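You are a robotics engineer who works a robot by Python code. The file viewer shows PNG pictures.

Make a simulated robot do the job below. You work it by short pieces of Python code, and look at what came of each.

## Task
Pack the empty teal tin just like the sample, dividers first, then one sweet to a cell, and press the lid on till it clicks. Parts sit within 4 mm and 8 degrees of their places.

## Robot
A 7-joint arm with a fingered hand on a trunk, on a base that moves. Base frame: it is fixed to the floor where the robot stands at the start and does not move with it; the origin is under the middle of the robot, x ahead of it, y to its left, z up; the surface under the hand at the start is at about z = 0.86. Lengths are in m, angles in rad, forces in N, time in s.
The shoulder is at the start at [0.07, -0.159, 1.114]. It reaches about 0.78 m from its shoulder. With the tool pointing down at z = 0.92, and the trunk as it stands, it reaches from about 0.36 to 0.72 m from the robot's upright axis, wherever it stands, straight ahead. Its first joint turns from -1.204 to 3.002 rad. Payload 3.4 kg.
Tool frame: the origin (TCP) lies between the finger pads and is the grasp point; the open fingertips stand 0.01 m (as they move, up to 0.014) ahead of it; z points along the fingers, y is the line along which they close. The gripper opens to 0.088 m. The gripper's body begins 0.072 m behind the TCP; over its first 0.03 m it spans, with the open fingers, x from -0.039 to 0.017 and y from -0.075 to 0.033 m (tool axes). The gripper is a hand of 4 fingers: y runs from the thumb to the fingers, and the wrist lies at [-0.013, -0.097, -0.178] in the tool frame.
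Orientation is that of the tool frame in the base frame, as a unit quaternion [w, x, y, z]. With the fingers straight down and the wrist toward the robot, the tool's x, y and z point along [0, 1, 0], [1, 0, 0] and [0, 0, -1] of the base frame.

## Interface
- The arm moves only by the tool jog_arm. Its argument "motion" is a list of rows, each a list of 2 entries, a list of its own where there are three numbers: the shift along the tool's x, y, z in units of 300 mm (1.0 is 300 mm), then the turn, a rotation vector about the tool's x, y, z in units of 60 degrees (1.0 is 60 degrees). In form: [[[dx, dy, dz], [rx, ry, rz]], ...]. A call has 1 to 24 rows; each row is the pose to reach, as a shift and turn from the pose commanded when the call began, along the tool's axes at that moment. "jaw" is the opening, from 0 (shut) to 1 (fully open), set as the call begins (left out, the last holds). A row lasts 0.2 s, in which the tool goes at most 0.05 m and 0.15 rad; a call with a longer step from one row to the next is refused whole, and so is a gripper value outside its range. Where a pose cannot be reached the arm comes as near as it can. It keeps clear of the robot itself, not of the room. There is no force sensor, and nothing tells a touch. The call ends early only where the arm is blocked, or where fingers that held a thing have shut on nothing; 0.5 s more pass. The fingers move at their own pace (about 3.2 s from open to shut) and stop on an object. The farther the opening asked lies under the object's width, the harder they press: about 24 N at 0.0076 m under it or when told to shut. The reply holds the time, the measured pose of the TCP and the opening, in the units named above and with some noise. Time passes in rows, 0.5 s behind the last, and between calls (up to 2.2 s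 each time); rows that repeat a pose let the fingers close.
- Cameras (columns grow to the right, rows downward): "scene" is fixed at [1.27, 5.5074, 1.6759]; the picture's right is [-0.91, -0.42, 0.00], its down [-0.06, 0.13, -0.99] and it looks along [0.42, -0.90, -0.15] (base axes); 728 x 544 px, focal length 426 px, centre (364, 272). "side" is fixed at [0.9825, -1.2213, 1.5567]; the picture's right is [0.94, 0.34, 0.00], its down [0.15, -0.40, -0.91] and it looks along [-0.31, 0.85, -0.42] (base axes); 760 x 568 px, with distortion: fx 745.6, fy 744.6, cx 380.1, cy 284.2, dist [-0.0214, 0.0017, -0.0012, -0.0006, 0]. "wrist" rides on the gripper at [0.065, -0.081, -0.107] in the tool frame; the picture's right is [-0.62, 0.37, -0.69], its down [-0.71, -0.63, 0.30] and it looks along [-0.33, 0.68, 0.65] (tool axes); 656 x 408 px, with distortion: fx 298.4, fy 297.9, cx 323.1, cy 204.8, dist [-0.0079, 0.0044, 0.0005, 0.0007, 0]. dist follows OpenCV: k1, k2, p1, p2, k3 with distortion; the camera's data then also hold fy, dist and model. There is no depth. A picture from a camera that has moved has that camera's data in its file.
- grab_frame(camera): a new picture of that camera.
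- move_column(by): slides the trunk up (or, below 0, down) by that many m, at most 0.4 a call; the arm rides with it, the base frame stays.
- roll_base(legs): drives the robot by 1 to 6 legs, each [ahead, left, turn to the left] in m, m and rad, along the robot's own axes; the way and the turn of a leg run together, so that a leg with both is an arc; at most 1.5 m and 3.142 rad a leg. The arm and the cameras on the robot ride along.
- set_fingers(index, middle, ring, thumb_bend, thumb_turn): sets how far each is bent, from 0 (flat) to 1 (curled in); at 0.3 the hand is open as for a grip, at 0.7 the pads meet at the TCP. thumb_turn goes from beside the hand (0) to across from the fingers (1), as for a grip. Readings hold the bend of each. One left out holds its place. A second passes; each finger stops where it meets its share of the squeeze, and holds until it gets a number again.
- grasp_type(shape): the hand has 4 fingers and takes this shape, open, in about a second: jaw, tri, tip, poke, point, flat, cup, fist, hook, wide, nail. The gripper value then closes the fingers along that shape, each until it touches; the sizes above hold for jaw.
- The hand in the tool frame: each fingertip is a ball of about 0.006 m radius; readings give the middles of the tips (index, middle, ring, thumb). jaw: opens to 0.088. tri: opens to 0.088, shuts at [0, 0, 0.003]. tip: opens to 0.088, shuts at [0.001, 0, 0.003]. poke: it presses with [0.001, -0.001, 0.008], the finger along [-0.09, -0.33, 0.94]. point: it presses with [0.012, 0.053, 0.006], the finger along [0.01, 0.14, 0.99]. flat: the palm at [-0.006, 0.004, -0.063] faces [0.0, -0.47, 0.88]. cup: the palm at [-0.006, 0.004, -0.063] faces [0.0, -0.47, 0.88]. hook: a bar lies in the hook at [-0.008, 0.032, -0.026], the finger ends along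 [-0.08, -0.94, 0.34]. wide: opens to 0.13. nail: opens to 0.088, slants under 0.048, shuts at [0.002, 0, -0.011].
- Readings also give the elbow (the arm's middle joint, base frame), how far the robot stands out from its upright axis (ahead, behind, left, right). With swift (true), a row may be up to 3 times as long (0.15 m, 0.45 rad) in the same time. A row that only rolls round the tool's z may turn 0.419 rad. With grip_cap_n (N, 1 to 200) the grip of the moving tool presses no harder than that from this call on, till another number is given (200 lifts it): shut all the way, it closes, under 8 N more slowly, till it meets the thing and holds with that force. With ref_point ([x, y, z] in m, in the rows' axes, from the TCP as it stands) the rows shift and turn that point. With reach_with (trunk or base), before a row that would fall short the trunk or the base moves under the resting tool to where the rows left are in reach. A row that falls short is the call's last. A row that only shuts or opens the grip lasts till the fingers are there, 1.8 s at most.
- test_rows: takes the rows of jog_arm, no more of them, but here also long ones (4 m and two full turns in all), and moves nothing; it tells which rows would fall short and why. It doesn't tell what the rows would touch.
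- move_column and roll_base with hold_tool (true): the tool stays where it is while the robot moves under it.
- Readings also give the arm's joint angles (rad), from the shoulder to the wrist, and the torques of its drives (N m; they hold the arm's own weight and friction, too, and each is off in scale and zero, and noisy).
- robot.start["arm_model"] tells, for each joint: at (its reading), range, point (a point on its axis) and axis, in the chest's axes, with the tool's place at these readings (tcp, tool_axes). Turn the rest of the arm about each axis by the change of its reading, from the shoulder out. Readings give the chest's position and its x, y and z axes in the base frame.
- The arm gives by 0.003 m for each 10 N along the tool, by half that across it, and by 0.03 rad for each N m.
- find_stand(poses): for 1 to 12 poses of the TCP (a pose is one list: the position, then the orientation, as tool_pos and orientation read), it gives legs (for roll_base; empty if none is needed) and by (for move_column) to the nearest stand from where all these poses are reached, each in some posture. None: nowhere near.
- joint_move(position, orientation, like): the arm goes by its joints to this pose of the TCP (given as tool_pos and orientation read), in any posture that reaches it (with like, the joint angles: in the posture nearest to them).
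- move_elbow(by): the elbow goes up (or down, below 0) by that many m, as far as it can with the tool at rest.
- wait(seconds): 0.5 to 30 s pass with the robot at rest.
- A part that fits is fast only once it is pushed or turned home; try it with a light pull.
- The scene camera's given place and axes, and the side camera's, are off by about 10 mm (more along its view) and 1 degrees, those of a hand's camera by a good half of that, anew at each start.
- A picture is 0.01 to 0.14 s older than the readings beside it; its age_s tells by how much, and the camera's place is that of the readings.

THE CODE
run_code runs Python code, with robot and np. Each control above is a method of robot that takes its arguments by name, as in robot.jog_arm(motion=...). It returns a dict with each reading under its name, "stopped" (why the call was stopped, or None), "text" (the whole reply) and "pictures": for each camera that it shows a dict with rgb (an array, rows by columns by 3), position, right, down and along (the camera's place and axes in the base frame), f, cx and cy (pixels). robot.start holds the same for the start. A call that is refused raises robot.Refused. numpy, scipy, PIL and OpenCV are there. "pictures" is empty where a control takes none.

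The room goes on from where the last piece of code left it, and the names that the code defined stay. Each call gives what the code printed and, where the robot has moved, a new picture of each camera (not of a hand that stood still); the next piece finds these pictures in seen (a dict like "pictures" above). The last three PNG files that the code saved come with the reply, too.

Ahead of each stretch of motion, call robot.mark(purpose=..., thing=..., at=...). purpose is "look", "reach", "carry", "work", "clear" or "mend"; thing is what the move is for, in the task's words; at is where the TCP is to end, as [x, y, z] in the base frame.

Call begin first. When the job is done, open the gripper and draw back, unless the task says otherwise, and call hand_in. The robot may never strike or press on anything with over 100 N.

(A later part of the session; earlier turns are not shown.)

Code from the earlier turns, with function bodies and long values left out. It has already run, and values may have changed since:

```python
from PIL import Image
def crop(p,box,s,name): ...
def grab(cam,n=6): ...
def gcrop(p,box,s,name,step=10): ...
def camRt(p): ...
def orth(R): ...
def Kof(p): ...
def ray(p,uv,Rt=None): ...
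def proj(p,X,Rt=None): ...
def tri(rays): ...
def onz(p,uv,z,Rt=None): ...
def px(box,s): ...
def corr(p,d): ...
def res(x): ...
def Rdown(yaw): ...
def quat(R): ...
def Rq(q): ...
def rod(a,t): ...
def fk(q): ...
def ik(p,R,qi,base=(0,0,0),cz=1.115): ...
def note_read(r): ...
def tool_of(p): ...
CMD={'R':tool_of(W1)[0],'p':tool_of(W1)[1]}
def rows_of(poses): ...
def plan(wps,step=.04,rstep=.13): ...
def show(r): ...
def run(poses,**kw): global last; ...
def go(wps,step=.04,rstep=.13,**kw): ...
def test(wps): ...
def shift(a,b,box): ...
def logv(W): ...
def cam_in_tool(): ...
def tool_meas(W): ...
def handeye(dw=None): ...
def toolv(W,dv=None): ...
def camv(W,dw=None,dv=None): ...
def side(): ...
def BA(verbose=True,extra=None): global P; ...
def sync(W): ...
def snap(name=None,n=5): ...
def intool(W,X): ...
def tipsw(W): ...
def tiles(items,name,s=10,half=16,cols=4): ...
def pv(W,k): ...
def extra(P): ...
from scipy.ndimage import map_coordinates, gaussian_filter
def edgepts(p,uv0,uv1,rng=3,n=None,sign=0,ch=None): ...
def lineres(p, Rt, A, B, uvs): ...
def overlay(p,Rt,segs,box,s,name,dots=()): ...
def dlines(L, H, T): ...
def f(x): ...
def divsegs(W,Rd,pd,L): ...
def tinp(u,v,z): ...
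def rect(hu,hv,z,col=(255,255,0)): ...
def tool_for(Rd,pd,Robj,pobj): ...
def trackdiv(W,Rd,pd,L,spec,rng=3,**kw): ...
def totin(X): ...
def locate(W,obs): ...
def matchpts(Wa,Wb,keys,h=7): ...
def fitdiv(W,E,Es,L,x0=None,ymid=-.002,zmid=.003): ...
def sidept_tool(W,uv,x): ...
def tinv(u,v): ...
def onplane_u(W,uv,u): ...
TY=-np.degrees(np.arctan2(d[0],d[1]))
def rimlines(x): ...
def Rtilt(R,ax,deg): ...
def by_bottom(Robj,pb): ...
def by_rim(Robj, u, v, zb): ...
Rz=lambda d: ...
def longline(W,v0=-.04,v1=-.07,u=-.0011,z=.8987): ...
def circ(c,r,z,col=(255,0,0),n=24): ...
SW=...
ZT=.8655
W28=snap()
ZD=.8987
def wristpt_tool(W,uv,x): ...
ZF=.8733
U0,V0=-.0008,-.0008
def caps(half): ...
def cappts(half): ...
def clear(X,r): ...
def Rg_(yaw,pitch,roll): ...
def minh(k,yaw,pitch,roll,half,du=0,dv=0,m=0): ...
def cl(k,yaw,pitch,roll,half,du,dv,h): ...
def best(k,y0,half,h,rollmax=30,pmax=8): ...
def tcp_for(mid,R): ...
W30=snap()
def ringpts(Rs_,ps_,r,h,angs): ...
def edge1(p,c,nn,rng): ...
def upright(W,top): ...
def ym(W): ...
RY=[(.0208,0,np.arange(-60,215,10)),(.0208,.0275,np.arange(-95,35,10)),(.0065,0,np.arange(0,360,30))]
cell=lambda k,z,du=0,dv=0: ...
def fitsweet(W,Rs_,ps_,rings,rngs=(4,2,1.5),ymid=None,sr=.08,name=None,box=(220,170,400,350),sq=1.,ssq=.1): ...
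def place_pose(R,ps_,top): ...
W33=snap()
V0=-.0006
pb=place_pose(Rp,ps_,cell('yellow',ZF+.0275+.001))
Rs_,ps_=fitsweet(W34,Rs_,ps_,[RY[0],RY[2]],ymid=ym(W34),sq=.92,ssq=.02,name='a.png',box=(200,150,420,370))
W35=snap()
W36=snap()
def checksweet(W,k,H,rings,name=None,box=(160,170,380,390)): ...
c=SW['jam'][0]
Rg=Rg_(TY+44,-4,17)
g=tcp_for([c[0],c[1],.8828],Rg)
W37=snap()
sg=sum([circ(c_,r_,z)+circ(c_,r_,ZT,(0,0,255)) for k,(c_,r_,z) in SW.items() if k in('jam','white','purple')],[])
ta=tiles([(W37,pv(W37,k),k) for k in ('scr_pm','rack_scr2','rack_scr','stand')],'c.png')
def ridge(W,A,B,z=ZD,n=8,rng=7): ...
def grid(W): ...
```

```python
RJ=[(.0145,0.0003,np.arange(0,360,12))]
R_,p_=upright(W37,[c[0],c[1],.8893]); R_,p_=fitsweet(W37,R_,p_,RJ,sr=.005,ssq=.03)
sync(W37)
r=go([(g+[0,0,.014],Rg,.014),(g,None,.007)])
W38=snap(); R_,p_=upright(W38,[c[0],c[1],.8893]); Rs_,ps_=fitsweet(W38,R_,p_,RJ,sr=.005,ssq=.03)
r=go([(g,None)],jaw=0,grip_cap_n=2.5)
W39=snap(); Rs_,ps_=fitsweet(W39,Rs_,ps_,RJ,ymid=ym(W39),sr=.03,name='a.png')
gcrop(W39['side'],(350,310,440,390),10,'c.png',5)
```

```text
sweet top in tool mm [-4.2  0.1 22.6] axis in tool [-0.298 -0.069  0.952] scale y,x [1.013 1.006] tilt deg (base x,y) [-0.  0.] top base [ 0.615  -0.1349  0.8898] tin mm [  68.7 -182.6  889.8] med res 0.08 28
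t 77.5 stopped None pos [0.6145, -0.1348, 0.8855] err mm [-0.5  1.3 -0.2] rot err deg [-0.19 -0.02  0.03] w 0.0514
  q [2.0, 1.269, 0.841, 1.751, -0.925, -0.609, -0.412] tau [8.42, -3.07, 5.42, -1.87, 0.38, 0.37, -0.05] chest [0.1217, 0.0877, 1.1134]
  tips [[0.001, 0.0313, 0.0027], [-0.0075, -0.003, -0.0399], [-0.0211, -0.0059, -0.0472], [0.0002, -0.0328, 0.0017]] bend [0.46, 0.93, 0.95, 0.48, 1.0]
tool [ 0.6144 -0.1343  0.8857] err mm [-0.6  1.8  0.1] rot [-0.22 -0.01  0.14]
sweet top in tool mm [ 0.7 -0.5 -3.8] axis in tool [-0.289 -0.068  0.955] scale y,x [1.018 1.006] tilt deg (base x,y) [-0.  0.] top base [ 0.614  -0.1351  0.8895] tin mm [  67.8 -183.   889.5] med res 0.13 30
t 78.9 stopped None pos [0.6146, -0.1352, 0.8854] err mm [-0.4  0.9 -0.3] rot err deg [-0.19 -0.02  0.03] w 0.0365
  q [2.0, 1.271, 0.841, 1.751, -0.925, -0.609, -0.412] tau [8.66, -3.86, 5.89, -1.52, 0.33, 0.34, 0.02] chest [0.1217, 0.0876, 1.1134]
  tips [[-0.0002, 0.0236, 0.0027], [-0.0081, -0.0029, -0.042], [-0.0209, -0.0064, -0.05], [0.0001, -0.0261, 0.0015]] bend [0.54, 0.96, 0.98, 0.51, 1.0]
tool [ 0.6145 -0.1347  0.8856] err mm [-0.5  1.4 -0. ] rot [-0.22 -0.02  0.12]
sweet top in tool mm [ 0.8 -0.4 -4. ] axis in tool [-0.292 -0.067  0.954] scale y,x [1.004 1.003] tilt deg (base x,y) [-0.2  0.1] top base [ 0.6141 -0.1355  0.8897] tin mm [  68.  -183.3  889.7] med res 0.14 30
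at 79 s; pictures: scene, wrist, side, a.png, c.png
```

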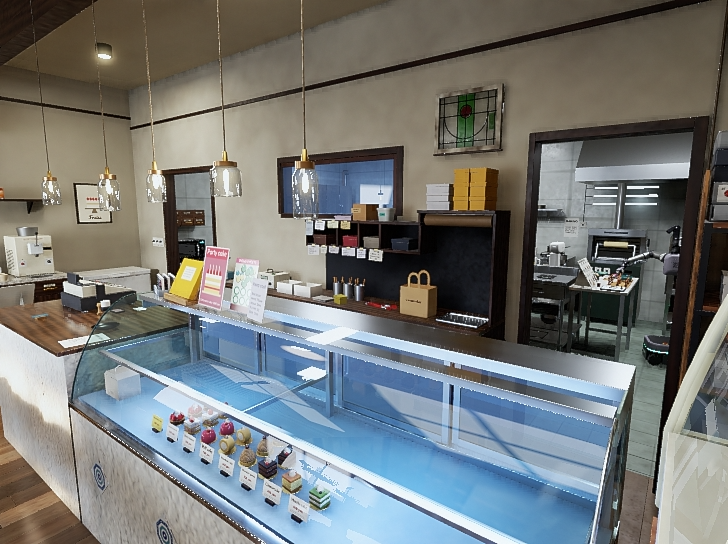

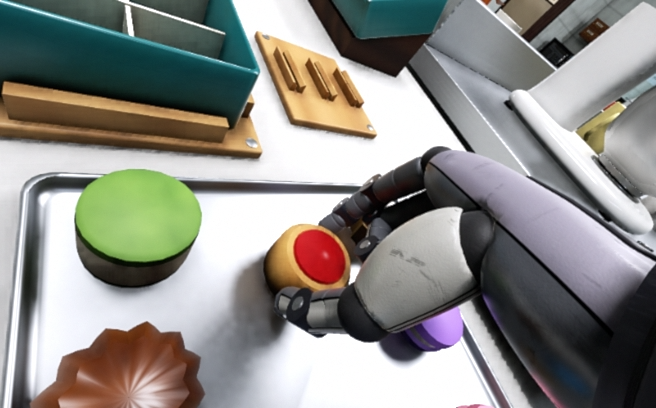

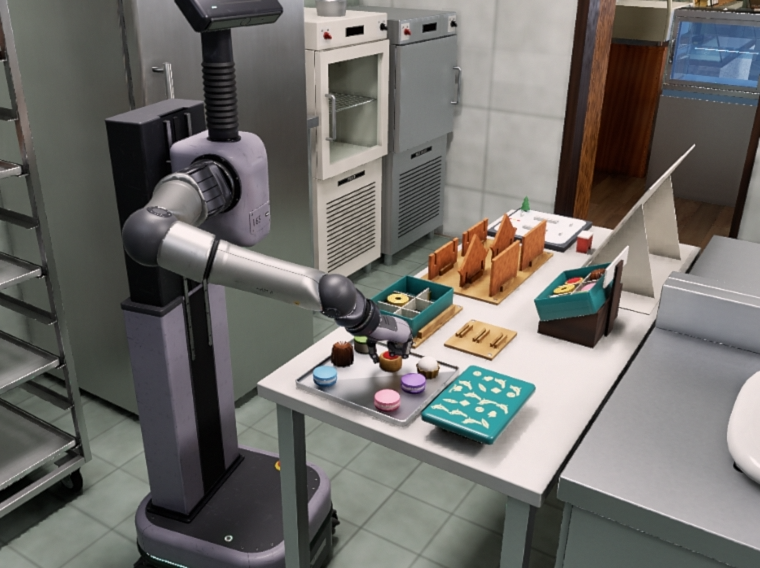

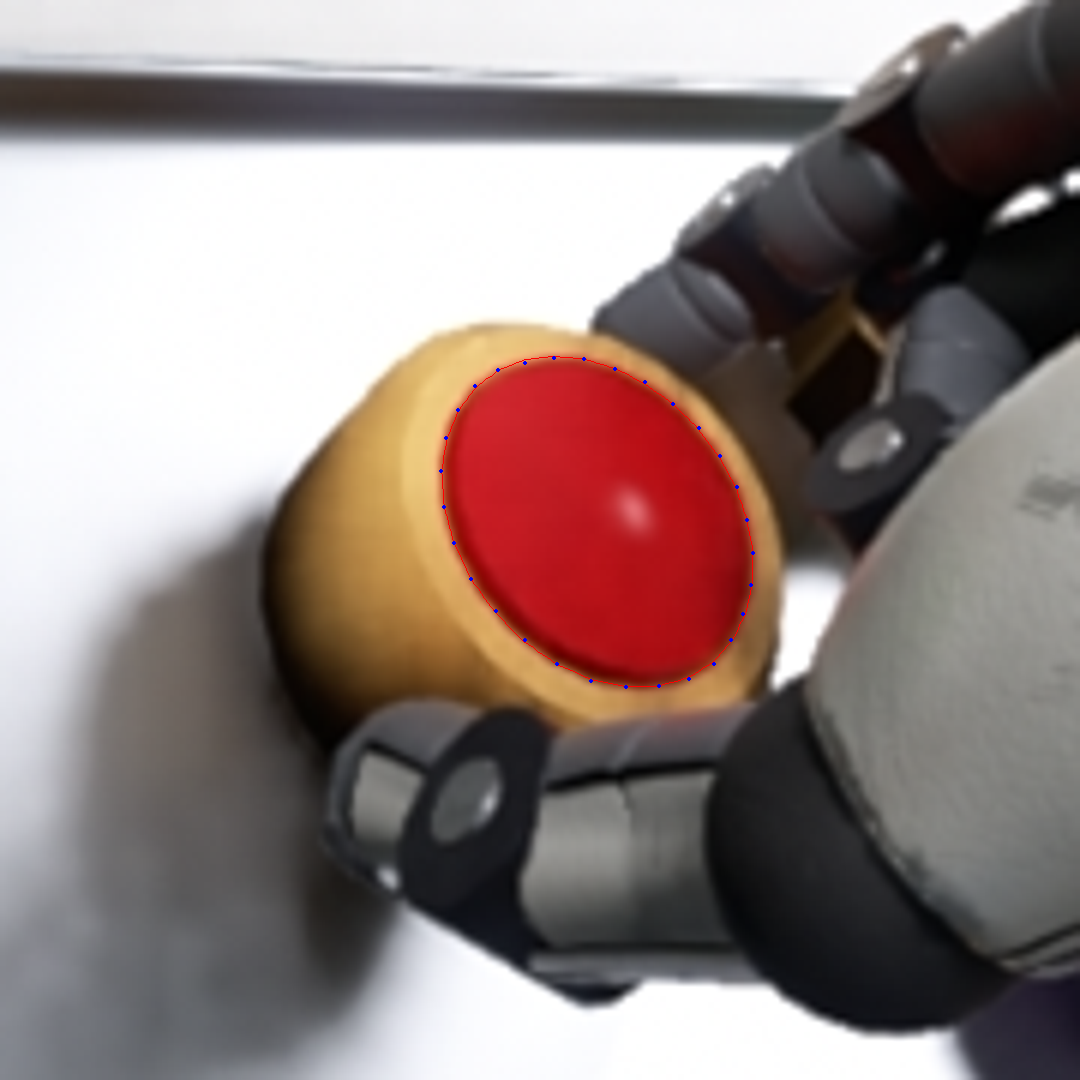

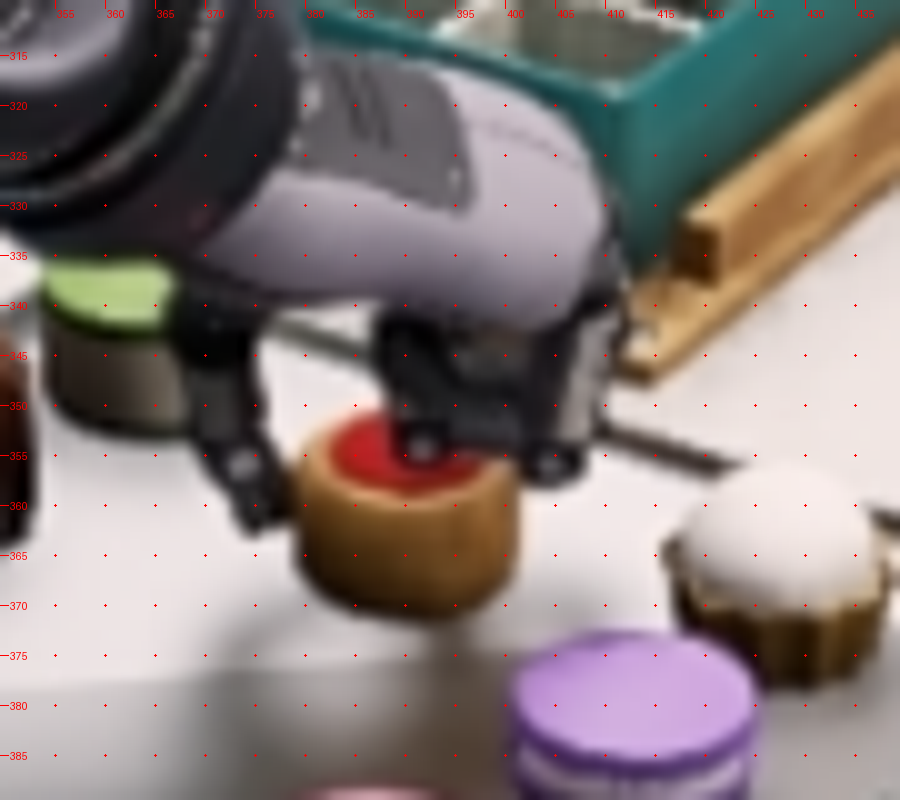

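```python
HJ=.024
p1=place_pose(Rg,ps_,cell('jam',.9195+HJ))
robot.mark(purpose='carry',thing='jam biscuit',at=place_pose(Rg,ps_,cell('jam',ZF+HJ)).tolist())
r=go([(g+[0,0,.016],None,.008),(g+[0,0,.045],None),([.607,-.10,.957],None),([.577,.09,.958],None),(p1,None,.02)])
W40=snap(); Rs_,ps_=fitsweet(W40,Rs_,ps_,RJ,ymid=ym(W40),ssq=.015,name='a.png',box=(180,130,420,380))
o=matchpts(W33,W40,W33['obs']); print(o.keys()); locate(W40,o); grid(W40)
ta=tiles([(W40,pv(W40,k),k) for k in ('scr_mp','gb_scr2','gb_scr')],'c.png',cols=3)
def clr_now(R,p,half,ymid=0):
    X,r_=cappts(half); X=(X+[0,ymid,0])@R.T+p; X=np.array([totin(x) for x in X])-[U0,V0,0]; d=clear(X,r_)*1000
    return np.round([d[:24].min(),d[24:40].min(),d[40:].min()],1)
for dz in (0.001,.004,.007):
    pb=place_pose(Rg,ps_,cell('jam',ZF+HJ+dz)); print(dz,clr_now(Rg,pb,.0246,ym(W40)),clr_now(Rg,pb,.0265,-.0005))
```

```text
t 81.9 stopped None pos [0.5716, 0.123, 0.9358] err mm [-0.5  4.4 -3.7] rot err deg [-0.19 -0.02  0.03] w 0.0355
  q [2.117, 0.674, 0.901, 2.107, -1.918, -0.44, 1.216] tau [10.29, -1.81, 5.16, -2.21, -0.12, 0.38, 0.04] chest [0.1231, 0.0871, 1.1131]
  tips [[-0.0002, 0.0236, 0.0027], [-0.0081, -0.0029, -0.042], [-0.0211, -0.0047, -0.0506], [0.0002, -0.0255, 0.0026]] bend [0.54, 0.96, 0.98, 0.53, 1.0]
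tool [0.5717 0.1221 0.9367] err mm [-0.4  3.5 -2.8] rot [-0.25 -0.02  0.08]
sweet top in tool mm [ 1.  -0.3 -3.8] axis in tool [-0.287 -0.061  0.956] scale y,x [1.    1.001] tilt deg (base x,y) [-0.3 -0.3] top base [0.5712 0.1217 0.9406] tin mm [-29.8  58.4 940.6] med res 0.23 30
dict_keys(['gb_scr2'])
dv [-0.1 -0.4 -0.6  0.9 -0.4  0.1] res px 0.18 tool [0.5725 0.1217 0.9368]
long mid -1.3 (6); s+ near 27.1 (8); 
0.001 [-1.7 -1.7 13. ] [-2.9 -2.6 13. ]
0.004 [-0.5 -0.5 15.9] [-1.4 -1.5 15.9]
0.007 [-0.5 -0.5 18.6] [-1.4 -1.5 18.7]
at 82 s; pictures: scene, wrist, side, a.png, c.png
```

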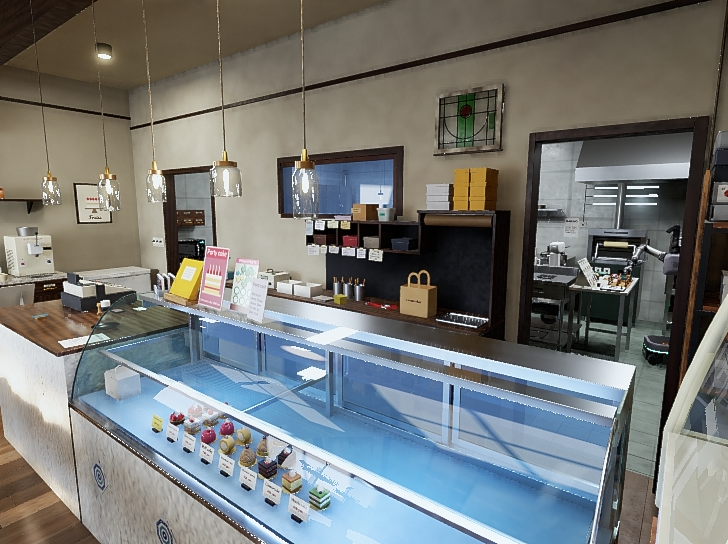

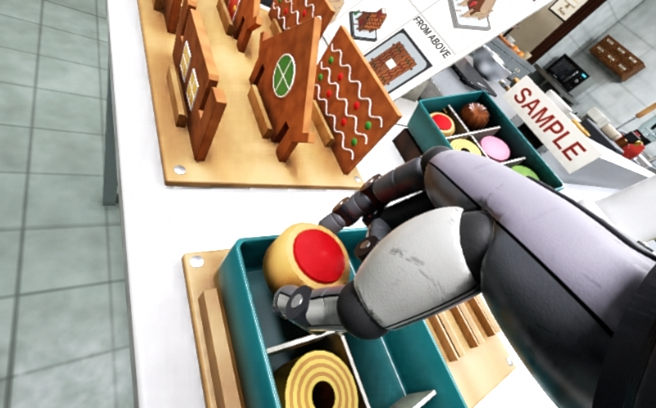

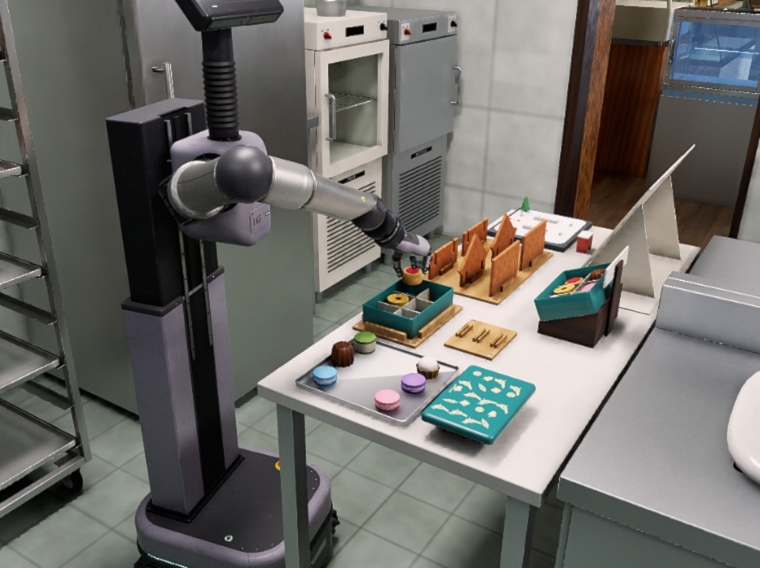

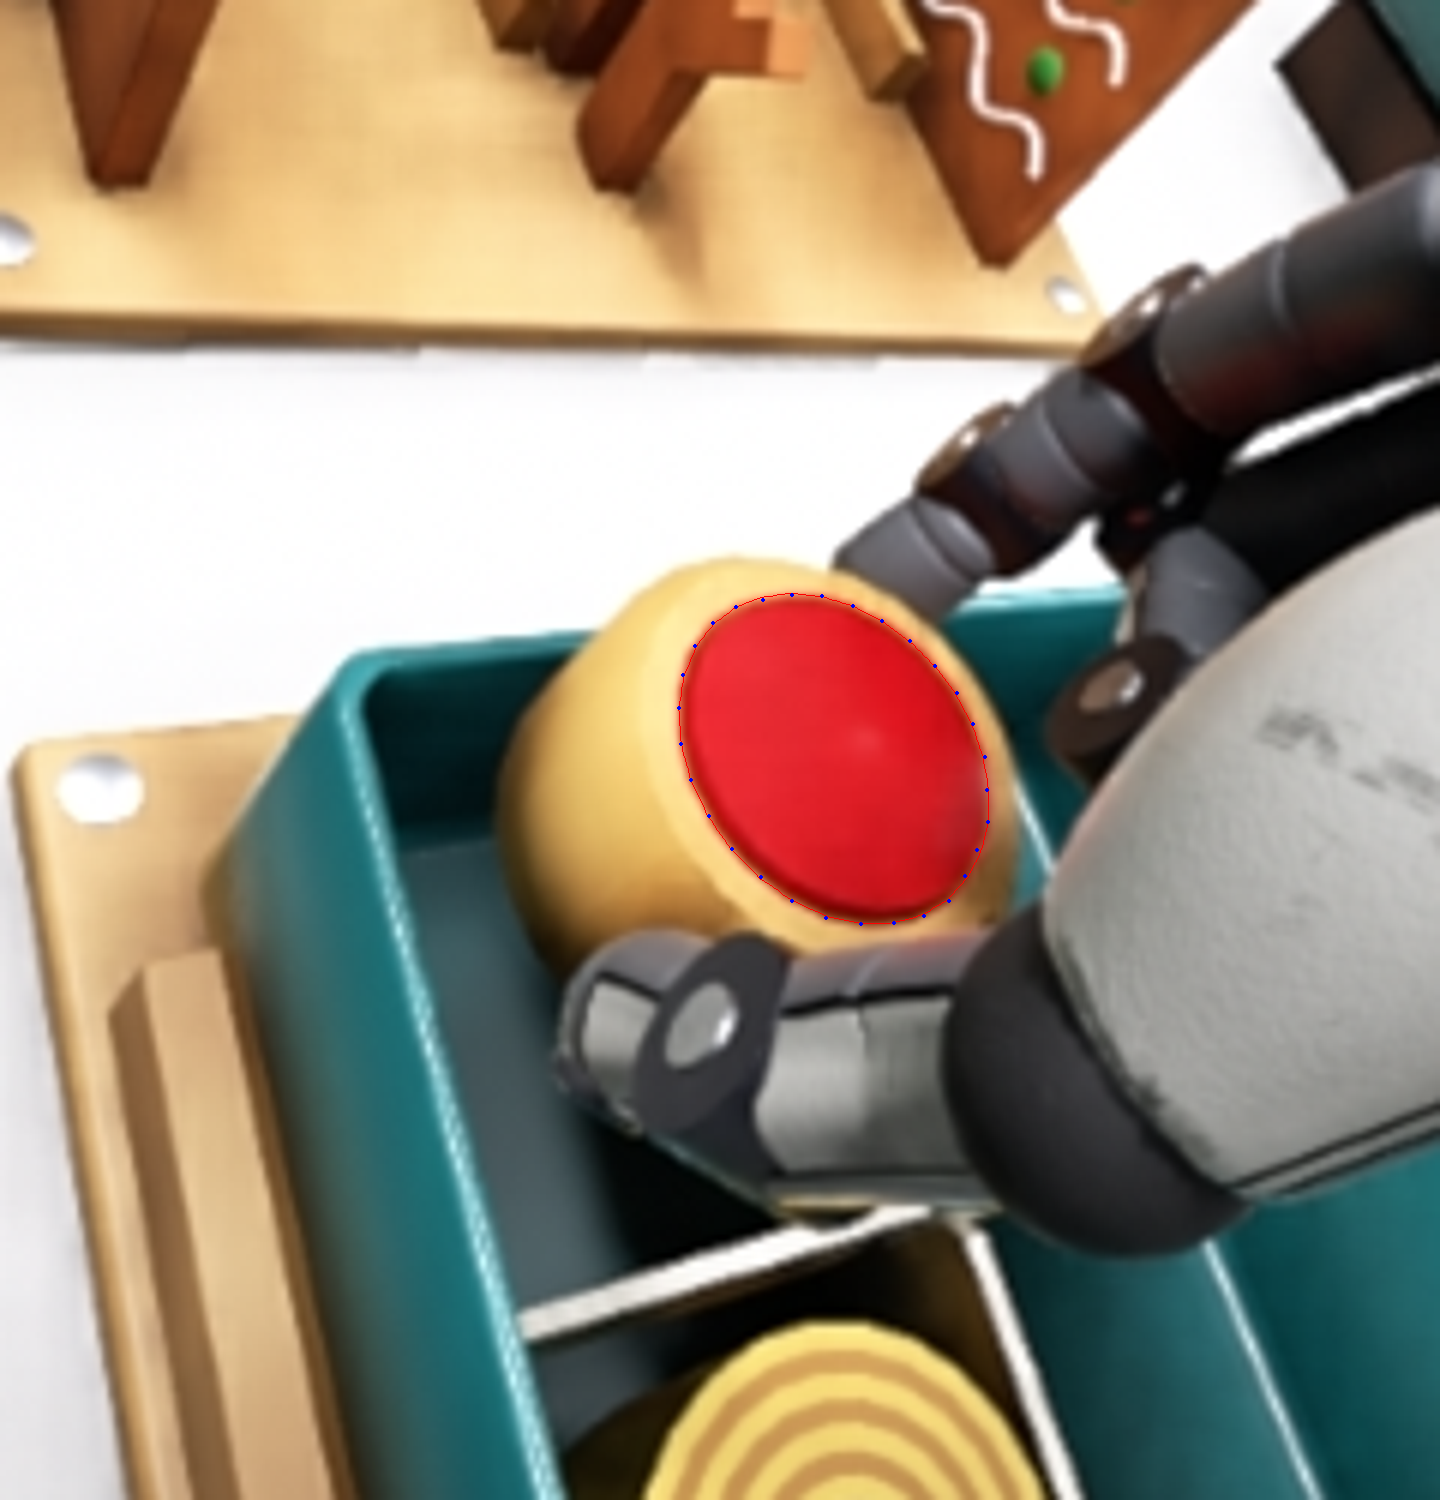

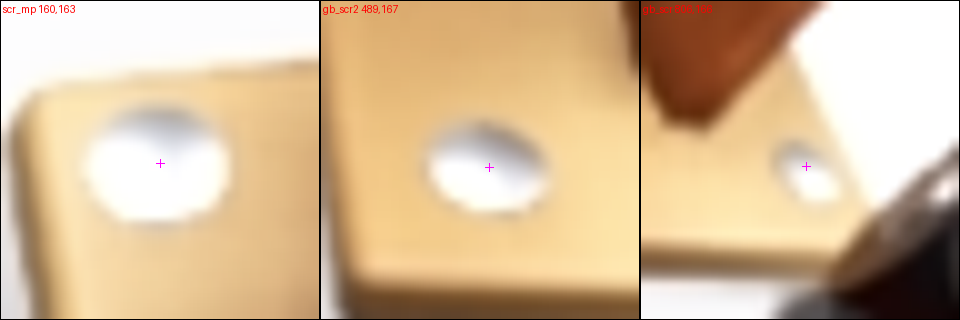

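```python
def tune(k,R,ps_,H,dz,half,ymid=-.0005,lim=.0012,rr=(0,)):
    out=[]
    for ro in rr:
      R2=Rtilt(R,1,ro)
      for du in np.linspace(-lim,lim,7):
        for dv in np.linspace(-lim,lim,7):
            pb=place_pose(R2,ps_,cell(k,ZF+H+dz,du,dv)); out.append((min(clr_now(R2,pb+[0,0,e],half,ymid).min() for e in (0,.004,.008))-.1*np.hypot(du,dv)*1000-.03*abs(ro),du,dv,ro))
    out.sort(reverse=True); print(dz,np.round(out[0],4)); return out[0][1:]
for dz in (.002,.004,.006): du,dv,ro=tune('jam',Rg,ps_,HJ,dz,.026)
du,dv,ro=tune('jam',Rg,ps_,HJ,.004,.026)
sync(W40)
pa=place_pose(Rg,ps_,cell('jam',.908+HJ,du,dv)); pb=place_pose(Rg,ps_,cell('jam',ZF+HJ+.0035,du,dv))
r=go([(pa,Rg,.01),(pb+[0,0,.012],None,.009),(pb,None,.004)])
W41=snap(); Rs_,ps_=fitsweet(W41,Rs_,ps_,RJ,ymid=ym(W41),ssq=.015,name='a.png',box=(200,150,420,370)); grid(W41)
```

```text
0.002 [-1.7566 -0.0004  0.0004  0.    ]
0.004 [-1.2  0.   0.   0. ]
0.006 [-0.8566  0.0004 -0.0004  0.    ]
0.004 [-1.2  0.   0.   0. ]
t 83.6 stopped None pos [0.5744, 0.1185, 0.8997] err mm [2.2 0.3 2.8] rot err deg [0.3  0.08 0.23] w 0.0358
  q [1.99, 0.693, 0.906, 2.089, -2.105, -0.424, 1.3] tau [10.02, -1.0, 4.88, -1.37, -0.04, 0.43, 0.07] chest [0.1234, 0.0869, 1.1131]
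  tips [[-0.0002, 0.0236, 0.0027], [-0.0081, -0.0029, -0.042], [-0.0211, -0.0047, -0.0506], [0.0002, -0.0255, 0.0019]] bend [0.54, 0.96, 0.98, 0.53, 1.0]
tool [0.5737 0.1181 0.8999] err mm [ 1.5 -0.1  3. ] rot [0.31 0.15 0.21]
sweet top in tool mm [ 0.7 -0.2 -4.1] axis in tool [-0.297 -0.062  0.953] scale y,x [1.    1.002] tilt deg (base x,y) [-0.4 -0.3] top base [0.5736 0.1174 0.904 ] tin mm [-26.6  54.7 904. ] med res 0.19 30
long v+ -0.5 (3); long mid -0.2 (5);
at 84 s; pictures: scene, wrist, side, a.png
```

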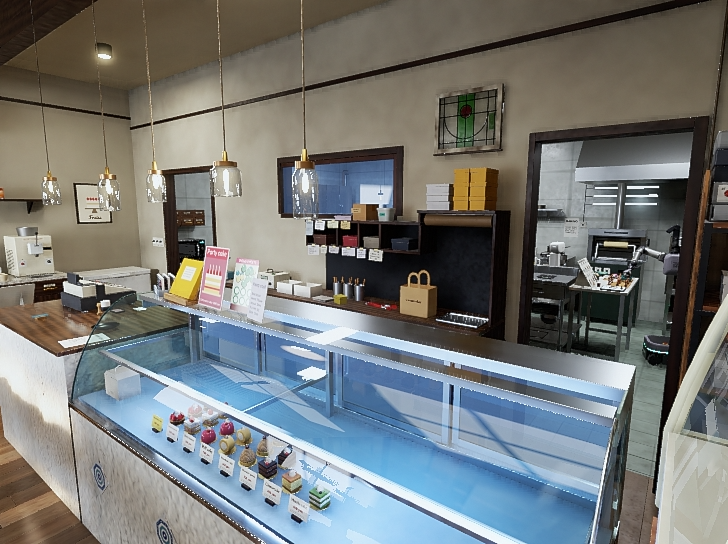

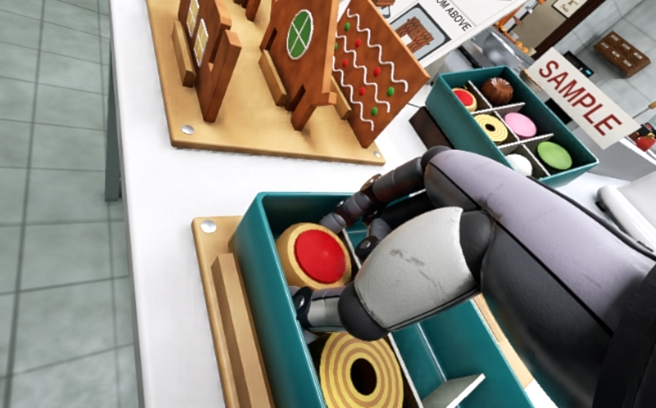

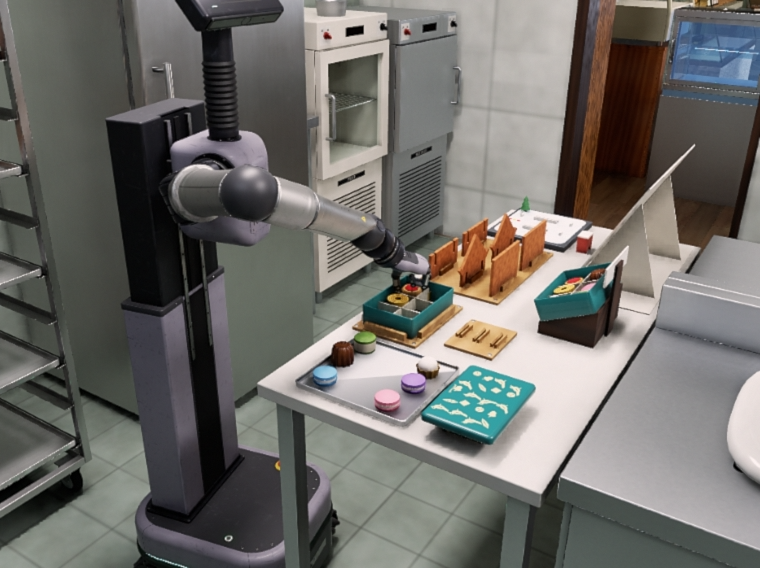

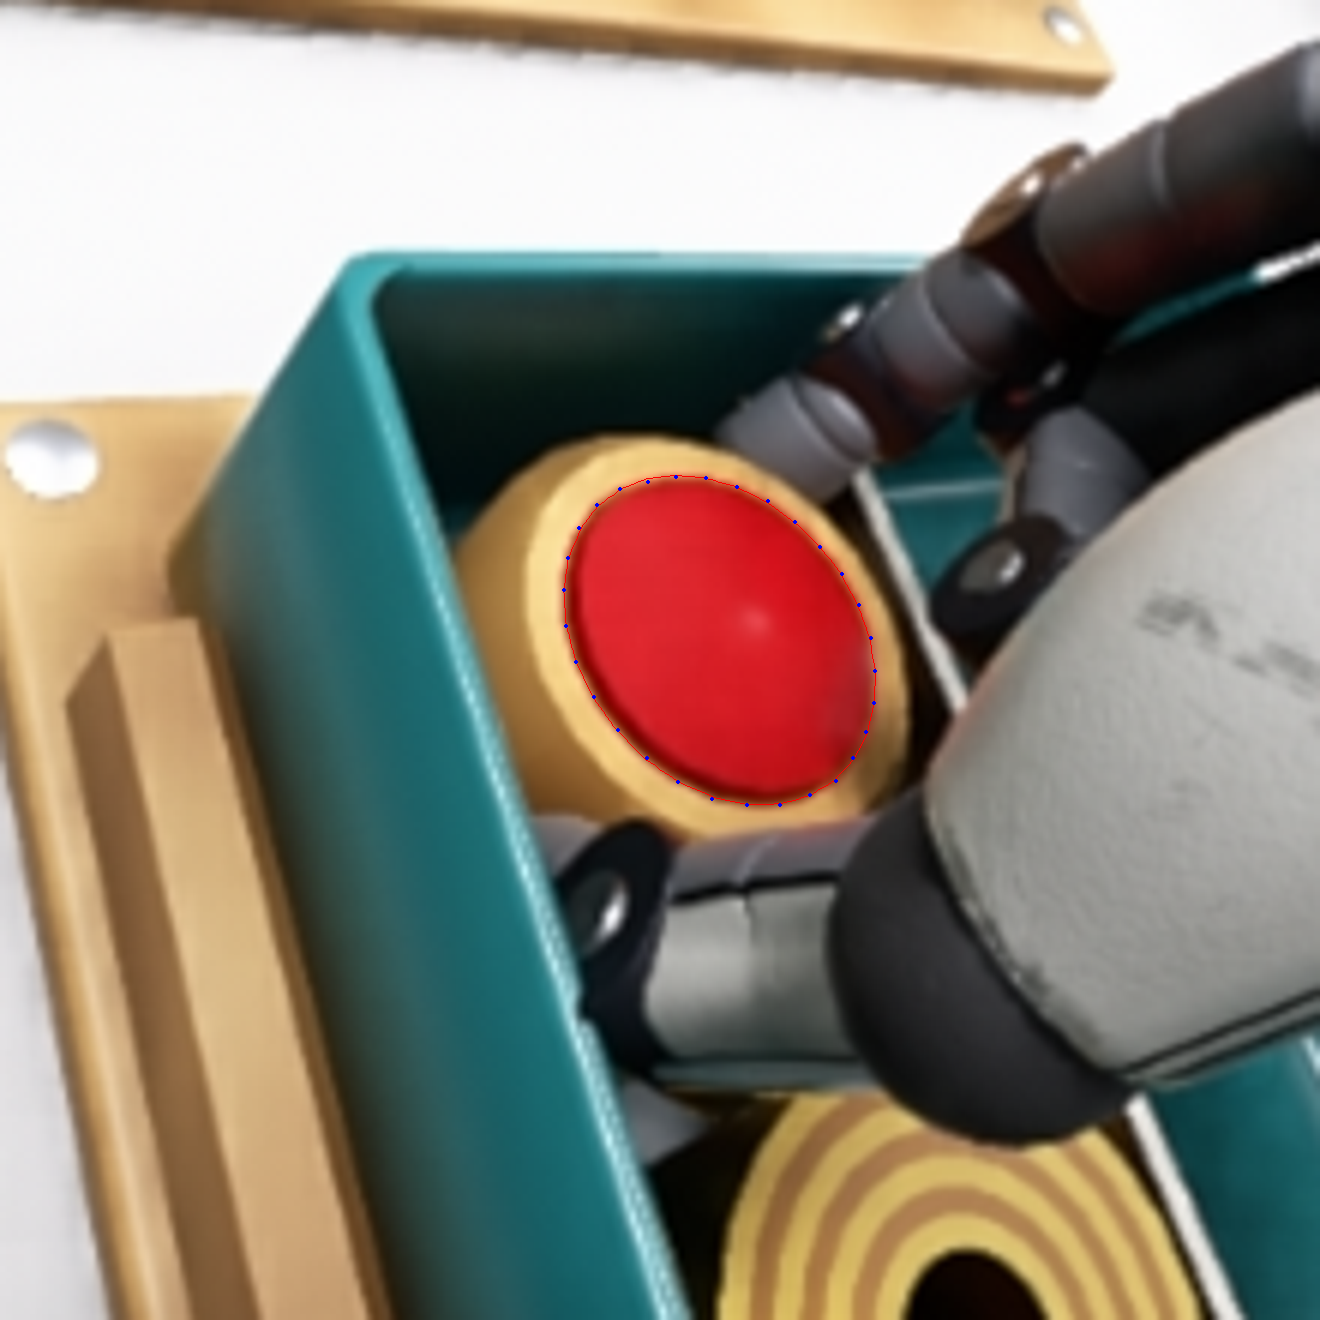

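```python
pb=pb+tinv(-.0008,0)-[0,0,.0035]
r=go([(pb,None,.002)])
robot.mark(purpose='clear',thing='jam biscuit',at=(pb+[0,0,.05]).tolist())
r=go([(pb,None)],jaw=.465)
W42=snap(); R2,p2=fitsweet(W42,Rs_,ps_+Rs_[:,2]*.002,RJ,rngs=(6,3,1.5),ssq=.01,sr=.03,name='a.png',box=(200,150,420,370)); grid(W42)
```

```text
t 84.5 stopped None pos [0.5727, 0.1173, 0.8961] err mm [ 1.3 -1.1  2.7] rot err deg [0.3  0.08 0.23] w 0.0357
  q [1.976, 0.693, 0.909, 2.089, -2.122, -0.428, 1.311] tau [9.32, -1.65, 4.19, -0.12, 0.09, 0.4, 0.08] chest [0.1233, 0.0867, 1.1132]
  tips [[-0.0002, 0.0236, 0.0027], [-0.0081, -0.0029, -0.042], [-0.0211, -0.0047, -0.0506], [-0.0018, -0.0249, 0.0022]] bend [0.54, 0.96, 0.98, 0.53, 1.0]
t 86.2 stopped None pos [0.5724, 0.117, 0.8961] err mm [ 1.  -1.4  2.7] rot err deg [0.4  0.   0.37] w 0.0358
  q [1.976, 0.695, 0.909, 2.091, -2.124, -0.428, 1.311] tau [9.29, -1.82, 4.93, -0.36, 0.19, 0.62, 0.16] chest [0.123, 0.0871, 1.1156]
  tips [[-0.0002, 0.024, 0.0029], [-0.0081, -0.0029, -0.042], [-0.0211, -0.0047, -0.0506], [-0.0016, -0.0262, 0.0024]] bend [0.53, 0.96, 0.98, 0.54, 1.0]
tool [0.5721 0.1169 0.896 ] err mm [ 0.7 -1.5  2.6] rot [0.36 0.08 0.33]
sweet top in tool mm [-0.4 -0.1 -3.7] axis in tool [-0.301 -0.045  0.953] scale y,x [1.002 1.006] tilt deg (base x,y) [-1.4 -0.7] top base [0.5725 0.1155 0.8994] tin mm [-27.2  52.6 899.4] med res 0.15 30
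long mid -1.1 (6); s- far -27.9 (6);
at 86 s; pictures: scene, wrist, side, a.png
```

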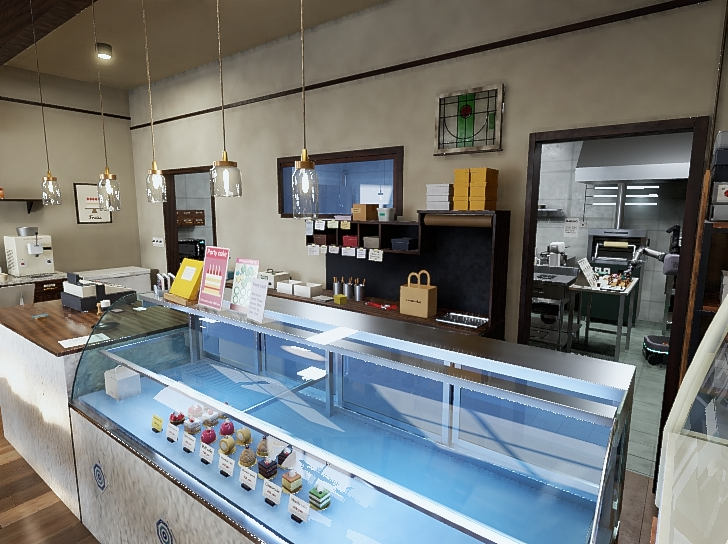

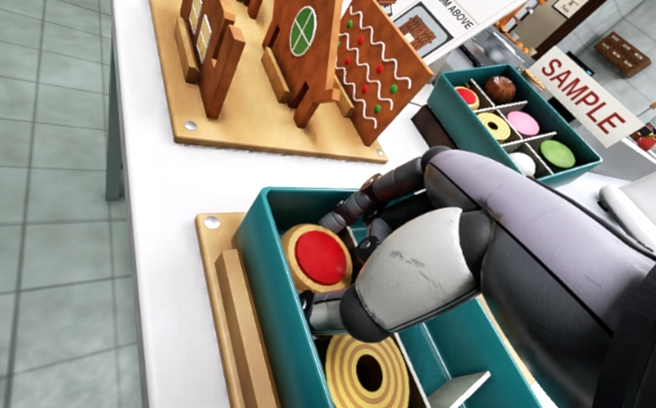

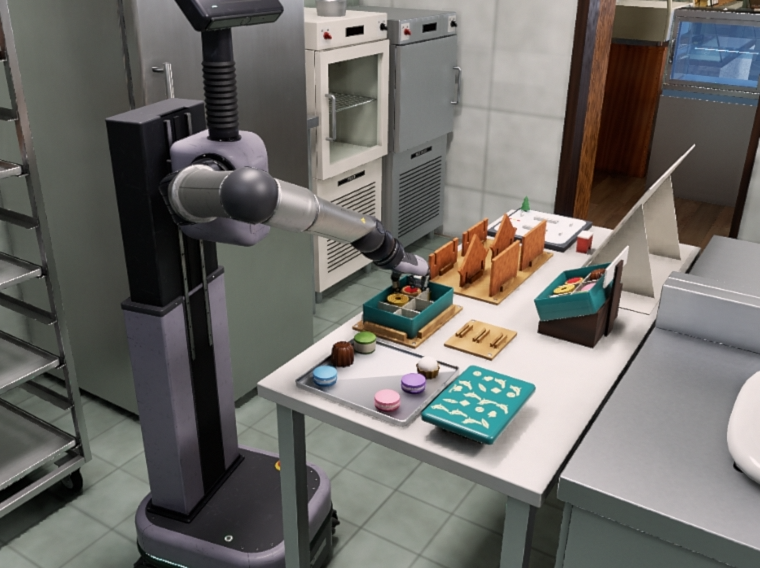

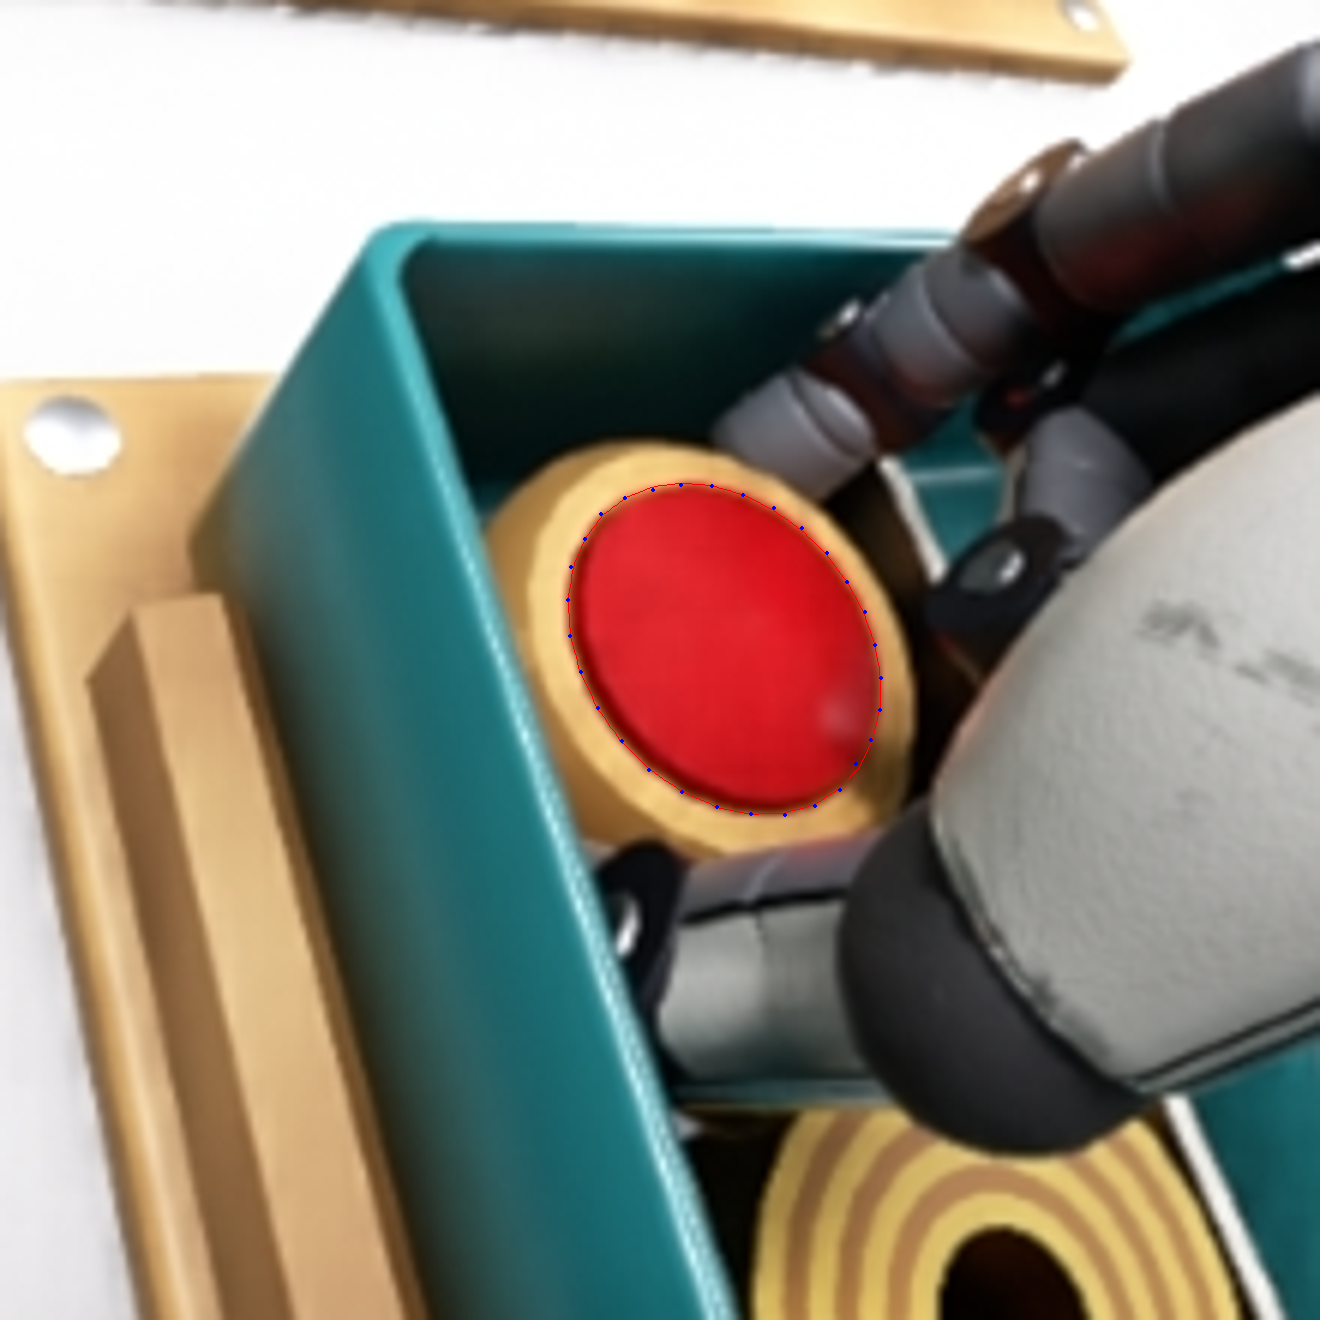

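```python
Wn=snap()
Image.fromarray(Wn['rgb']).resize((1312,816),Image.BICUBIC).save('a.png')
print(Wn['read'])
```

```text
tool [0.5721 0.1169 0.896 ] err mm [ 0.7 -1.5  2.6] rot [0.36 0.08 0.33]
{'stopped': None, 'text': "t: 86.2\ntool_pos: [0.5724, 0.117, 0.8961]\norientation: [-0.114, 0.476, 0.866, 0.105]\ngripper_width: 0.0358\nshape: tip\nbend: [0.53, 0.96, 0.98, 0.54, 1.0]\nfingertips: [[-0.0002, 0.024, 0.0029], [-0.0081, -0.0029, -0.042], [-0.0211, -0.0047, -0.0506], [-0.0016, -0.0262, 0.0024]]\njoint angles: [1.976, 0.695, 0.909, 2.091, -2.124, -0.428, 1.311]\njoint torques: [9.29, -1.82, 4.93, -0.36, 0.19, 0.62, 0.16]\nelbow: [0.4069, -0.2292, 1.1885]\njoints allow a turn about the tool's z of: [3.491, -2.967]\ntrunk travel left (down, up): [-0.737, 0.103]\nrobot x, y, heading: [0.122, 0.0872, -0.005]\nstands out: [0.502, 0.248, 0.26, 0.396]\nchest position: [0.123, 0.0871, 1.1156]\nchest axes: [[1.0, -0.0026, -0.0009], [0.0026, 1.0, 0.0015], [0.0009, -0.0015, 1.0]]", 't': 86.2, 'tool_pos': [0.5724, 0.117, 0.8961], 'orientation': [-0.114, 0.476, 0.866, 0.105], 'gripper_width': 0.0358, 'shape': 'tip', 'bend': [0.53, 0.96, 0.98, 0.54, 1.0], 'fingertips': [[-0.0002, 0.024, 0.0029], [-0.0081, -0.0029, -0.042], [-0.0211, -0.0047, -0.0506], [-0.0016, -0.0262, 0.0024]], 'joint angles': [1.976, 0.695, 0.909, 2.091, -2.124, -0.428, 1.311], 'joint torques': [9.29, -1.82, 4.93, -0.36, 0.19, 0.62, 0.16], 'elbow': [0.4069, -0.2292, 1.1885], "joints allow a turn about the tool's z of": [3.491, -2.967], 'trunk travel left (down, up)': [-0.737, 0.103], 'robot x, y, heading': [0.122, 0.0872, -0.005], 'stands out': [0.502, 0.248, 0.26, 0.396], 'chest position': [0.123, 0.0871, 1.1156], 'chest axes': [[1.0, -0.0026, -0.0009], [0.0026, 1.0, 0.0015], [0.0009, -0.0015, 1.0]], 'pictures':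 {}}
at 86 s; pictures: a.png
```

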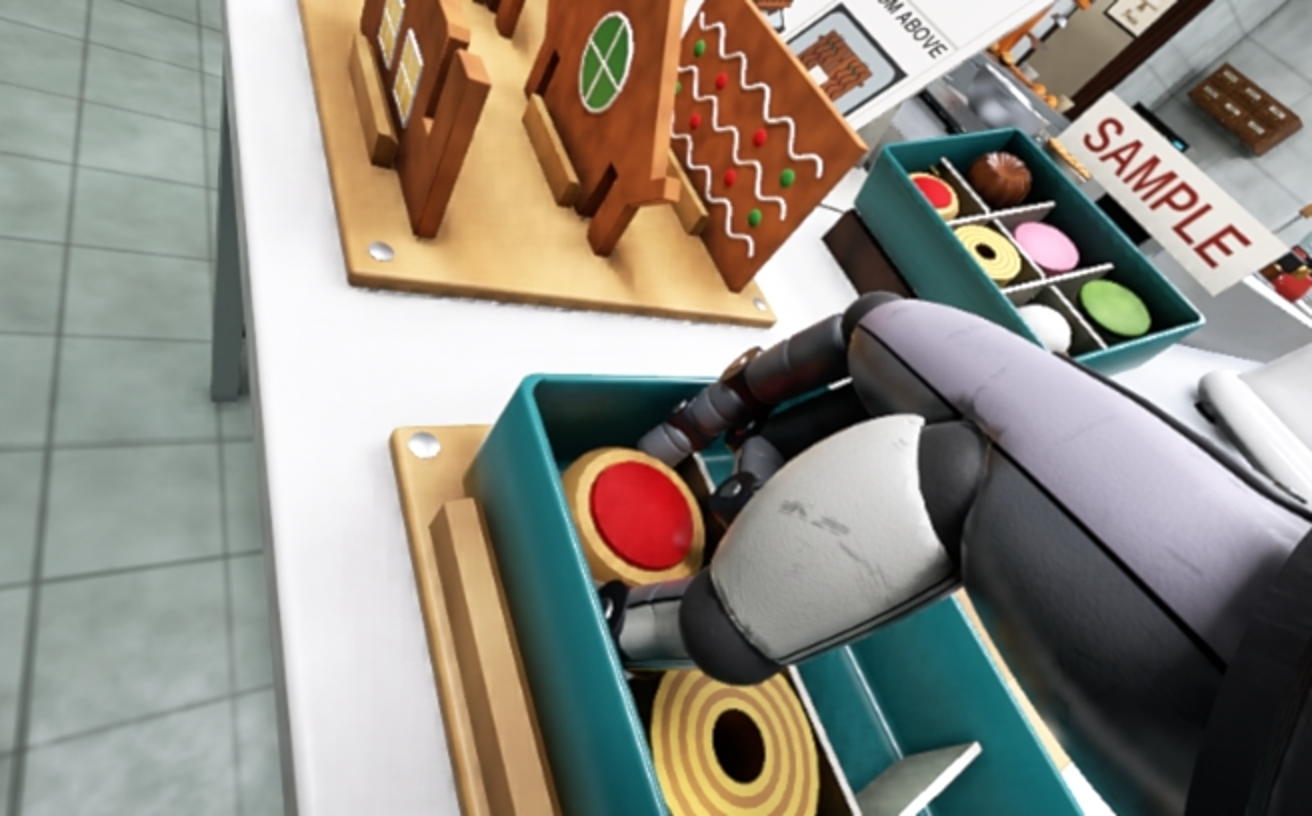

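```python
robot.mark(purpose='clear',thing='jam biscuit',at=[0.572,0.118,0.94])
p0=CMD['p'].copy()
r=go([(p0+tinv(0,.0005)+[0,0,.012],None,.003)])
W43=snap()
checksweet(W43,'jam',HJ,RJ,name='a.png',box=(240,170,420,350))
```

```text
t 87.8 stopped None pos [0.5724, 0.1184, 0.9063] err mm [ 0.9 -0.5  0.9] rot err deg [ 0.06 -0.01 -0.14] w 0.0446
  q [2.011, 0.691, 0.909, 2.1, -2.084, -0.438, 1.299] tau [10.43, -1.47, 5.44, -0.74, 0.05, 0.58, 0.15] chest [0.1234, 0.0872, 1.1156]
  tips [[-0.001, 0.0287, 0.0029], [-0.0082, -0.0027, -0.0425], [-0.0213, -0.0053, -0.0503], [-0.0007, -0.0299, 0.0022]] bend [0.49, 0.95, 0.98, 0.5, 1.0]
tool [0.5721 0.1187 0.9066] err mm [ 0.6 -0.2  1.2] rot [ 0.04 -0.03  0.01]
sweet top in tool mm [-3.  -0.9  8.1] axis in tool [-0.296  0.004  0.955] scale y,x [1.    1.025] tilt deg (base x,y) [-3.8 -2. ] top base [0.5721 0.1181 0.898 ] tin mm [-28.2  55.  898. ] med res 0.19 30
jam off its place (u,v) mm [0.8 0.5]
at 88 s; pictures: scene, wrist, side, a.png
```

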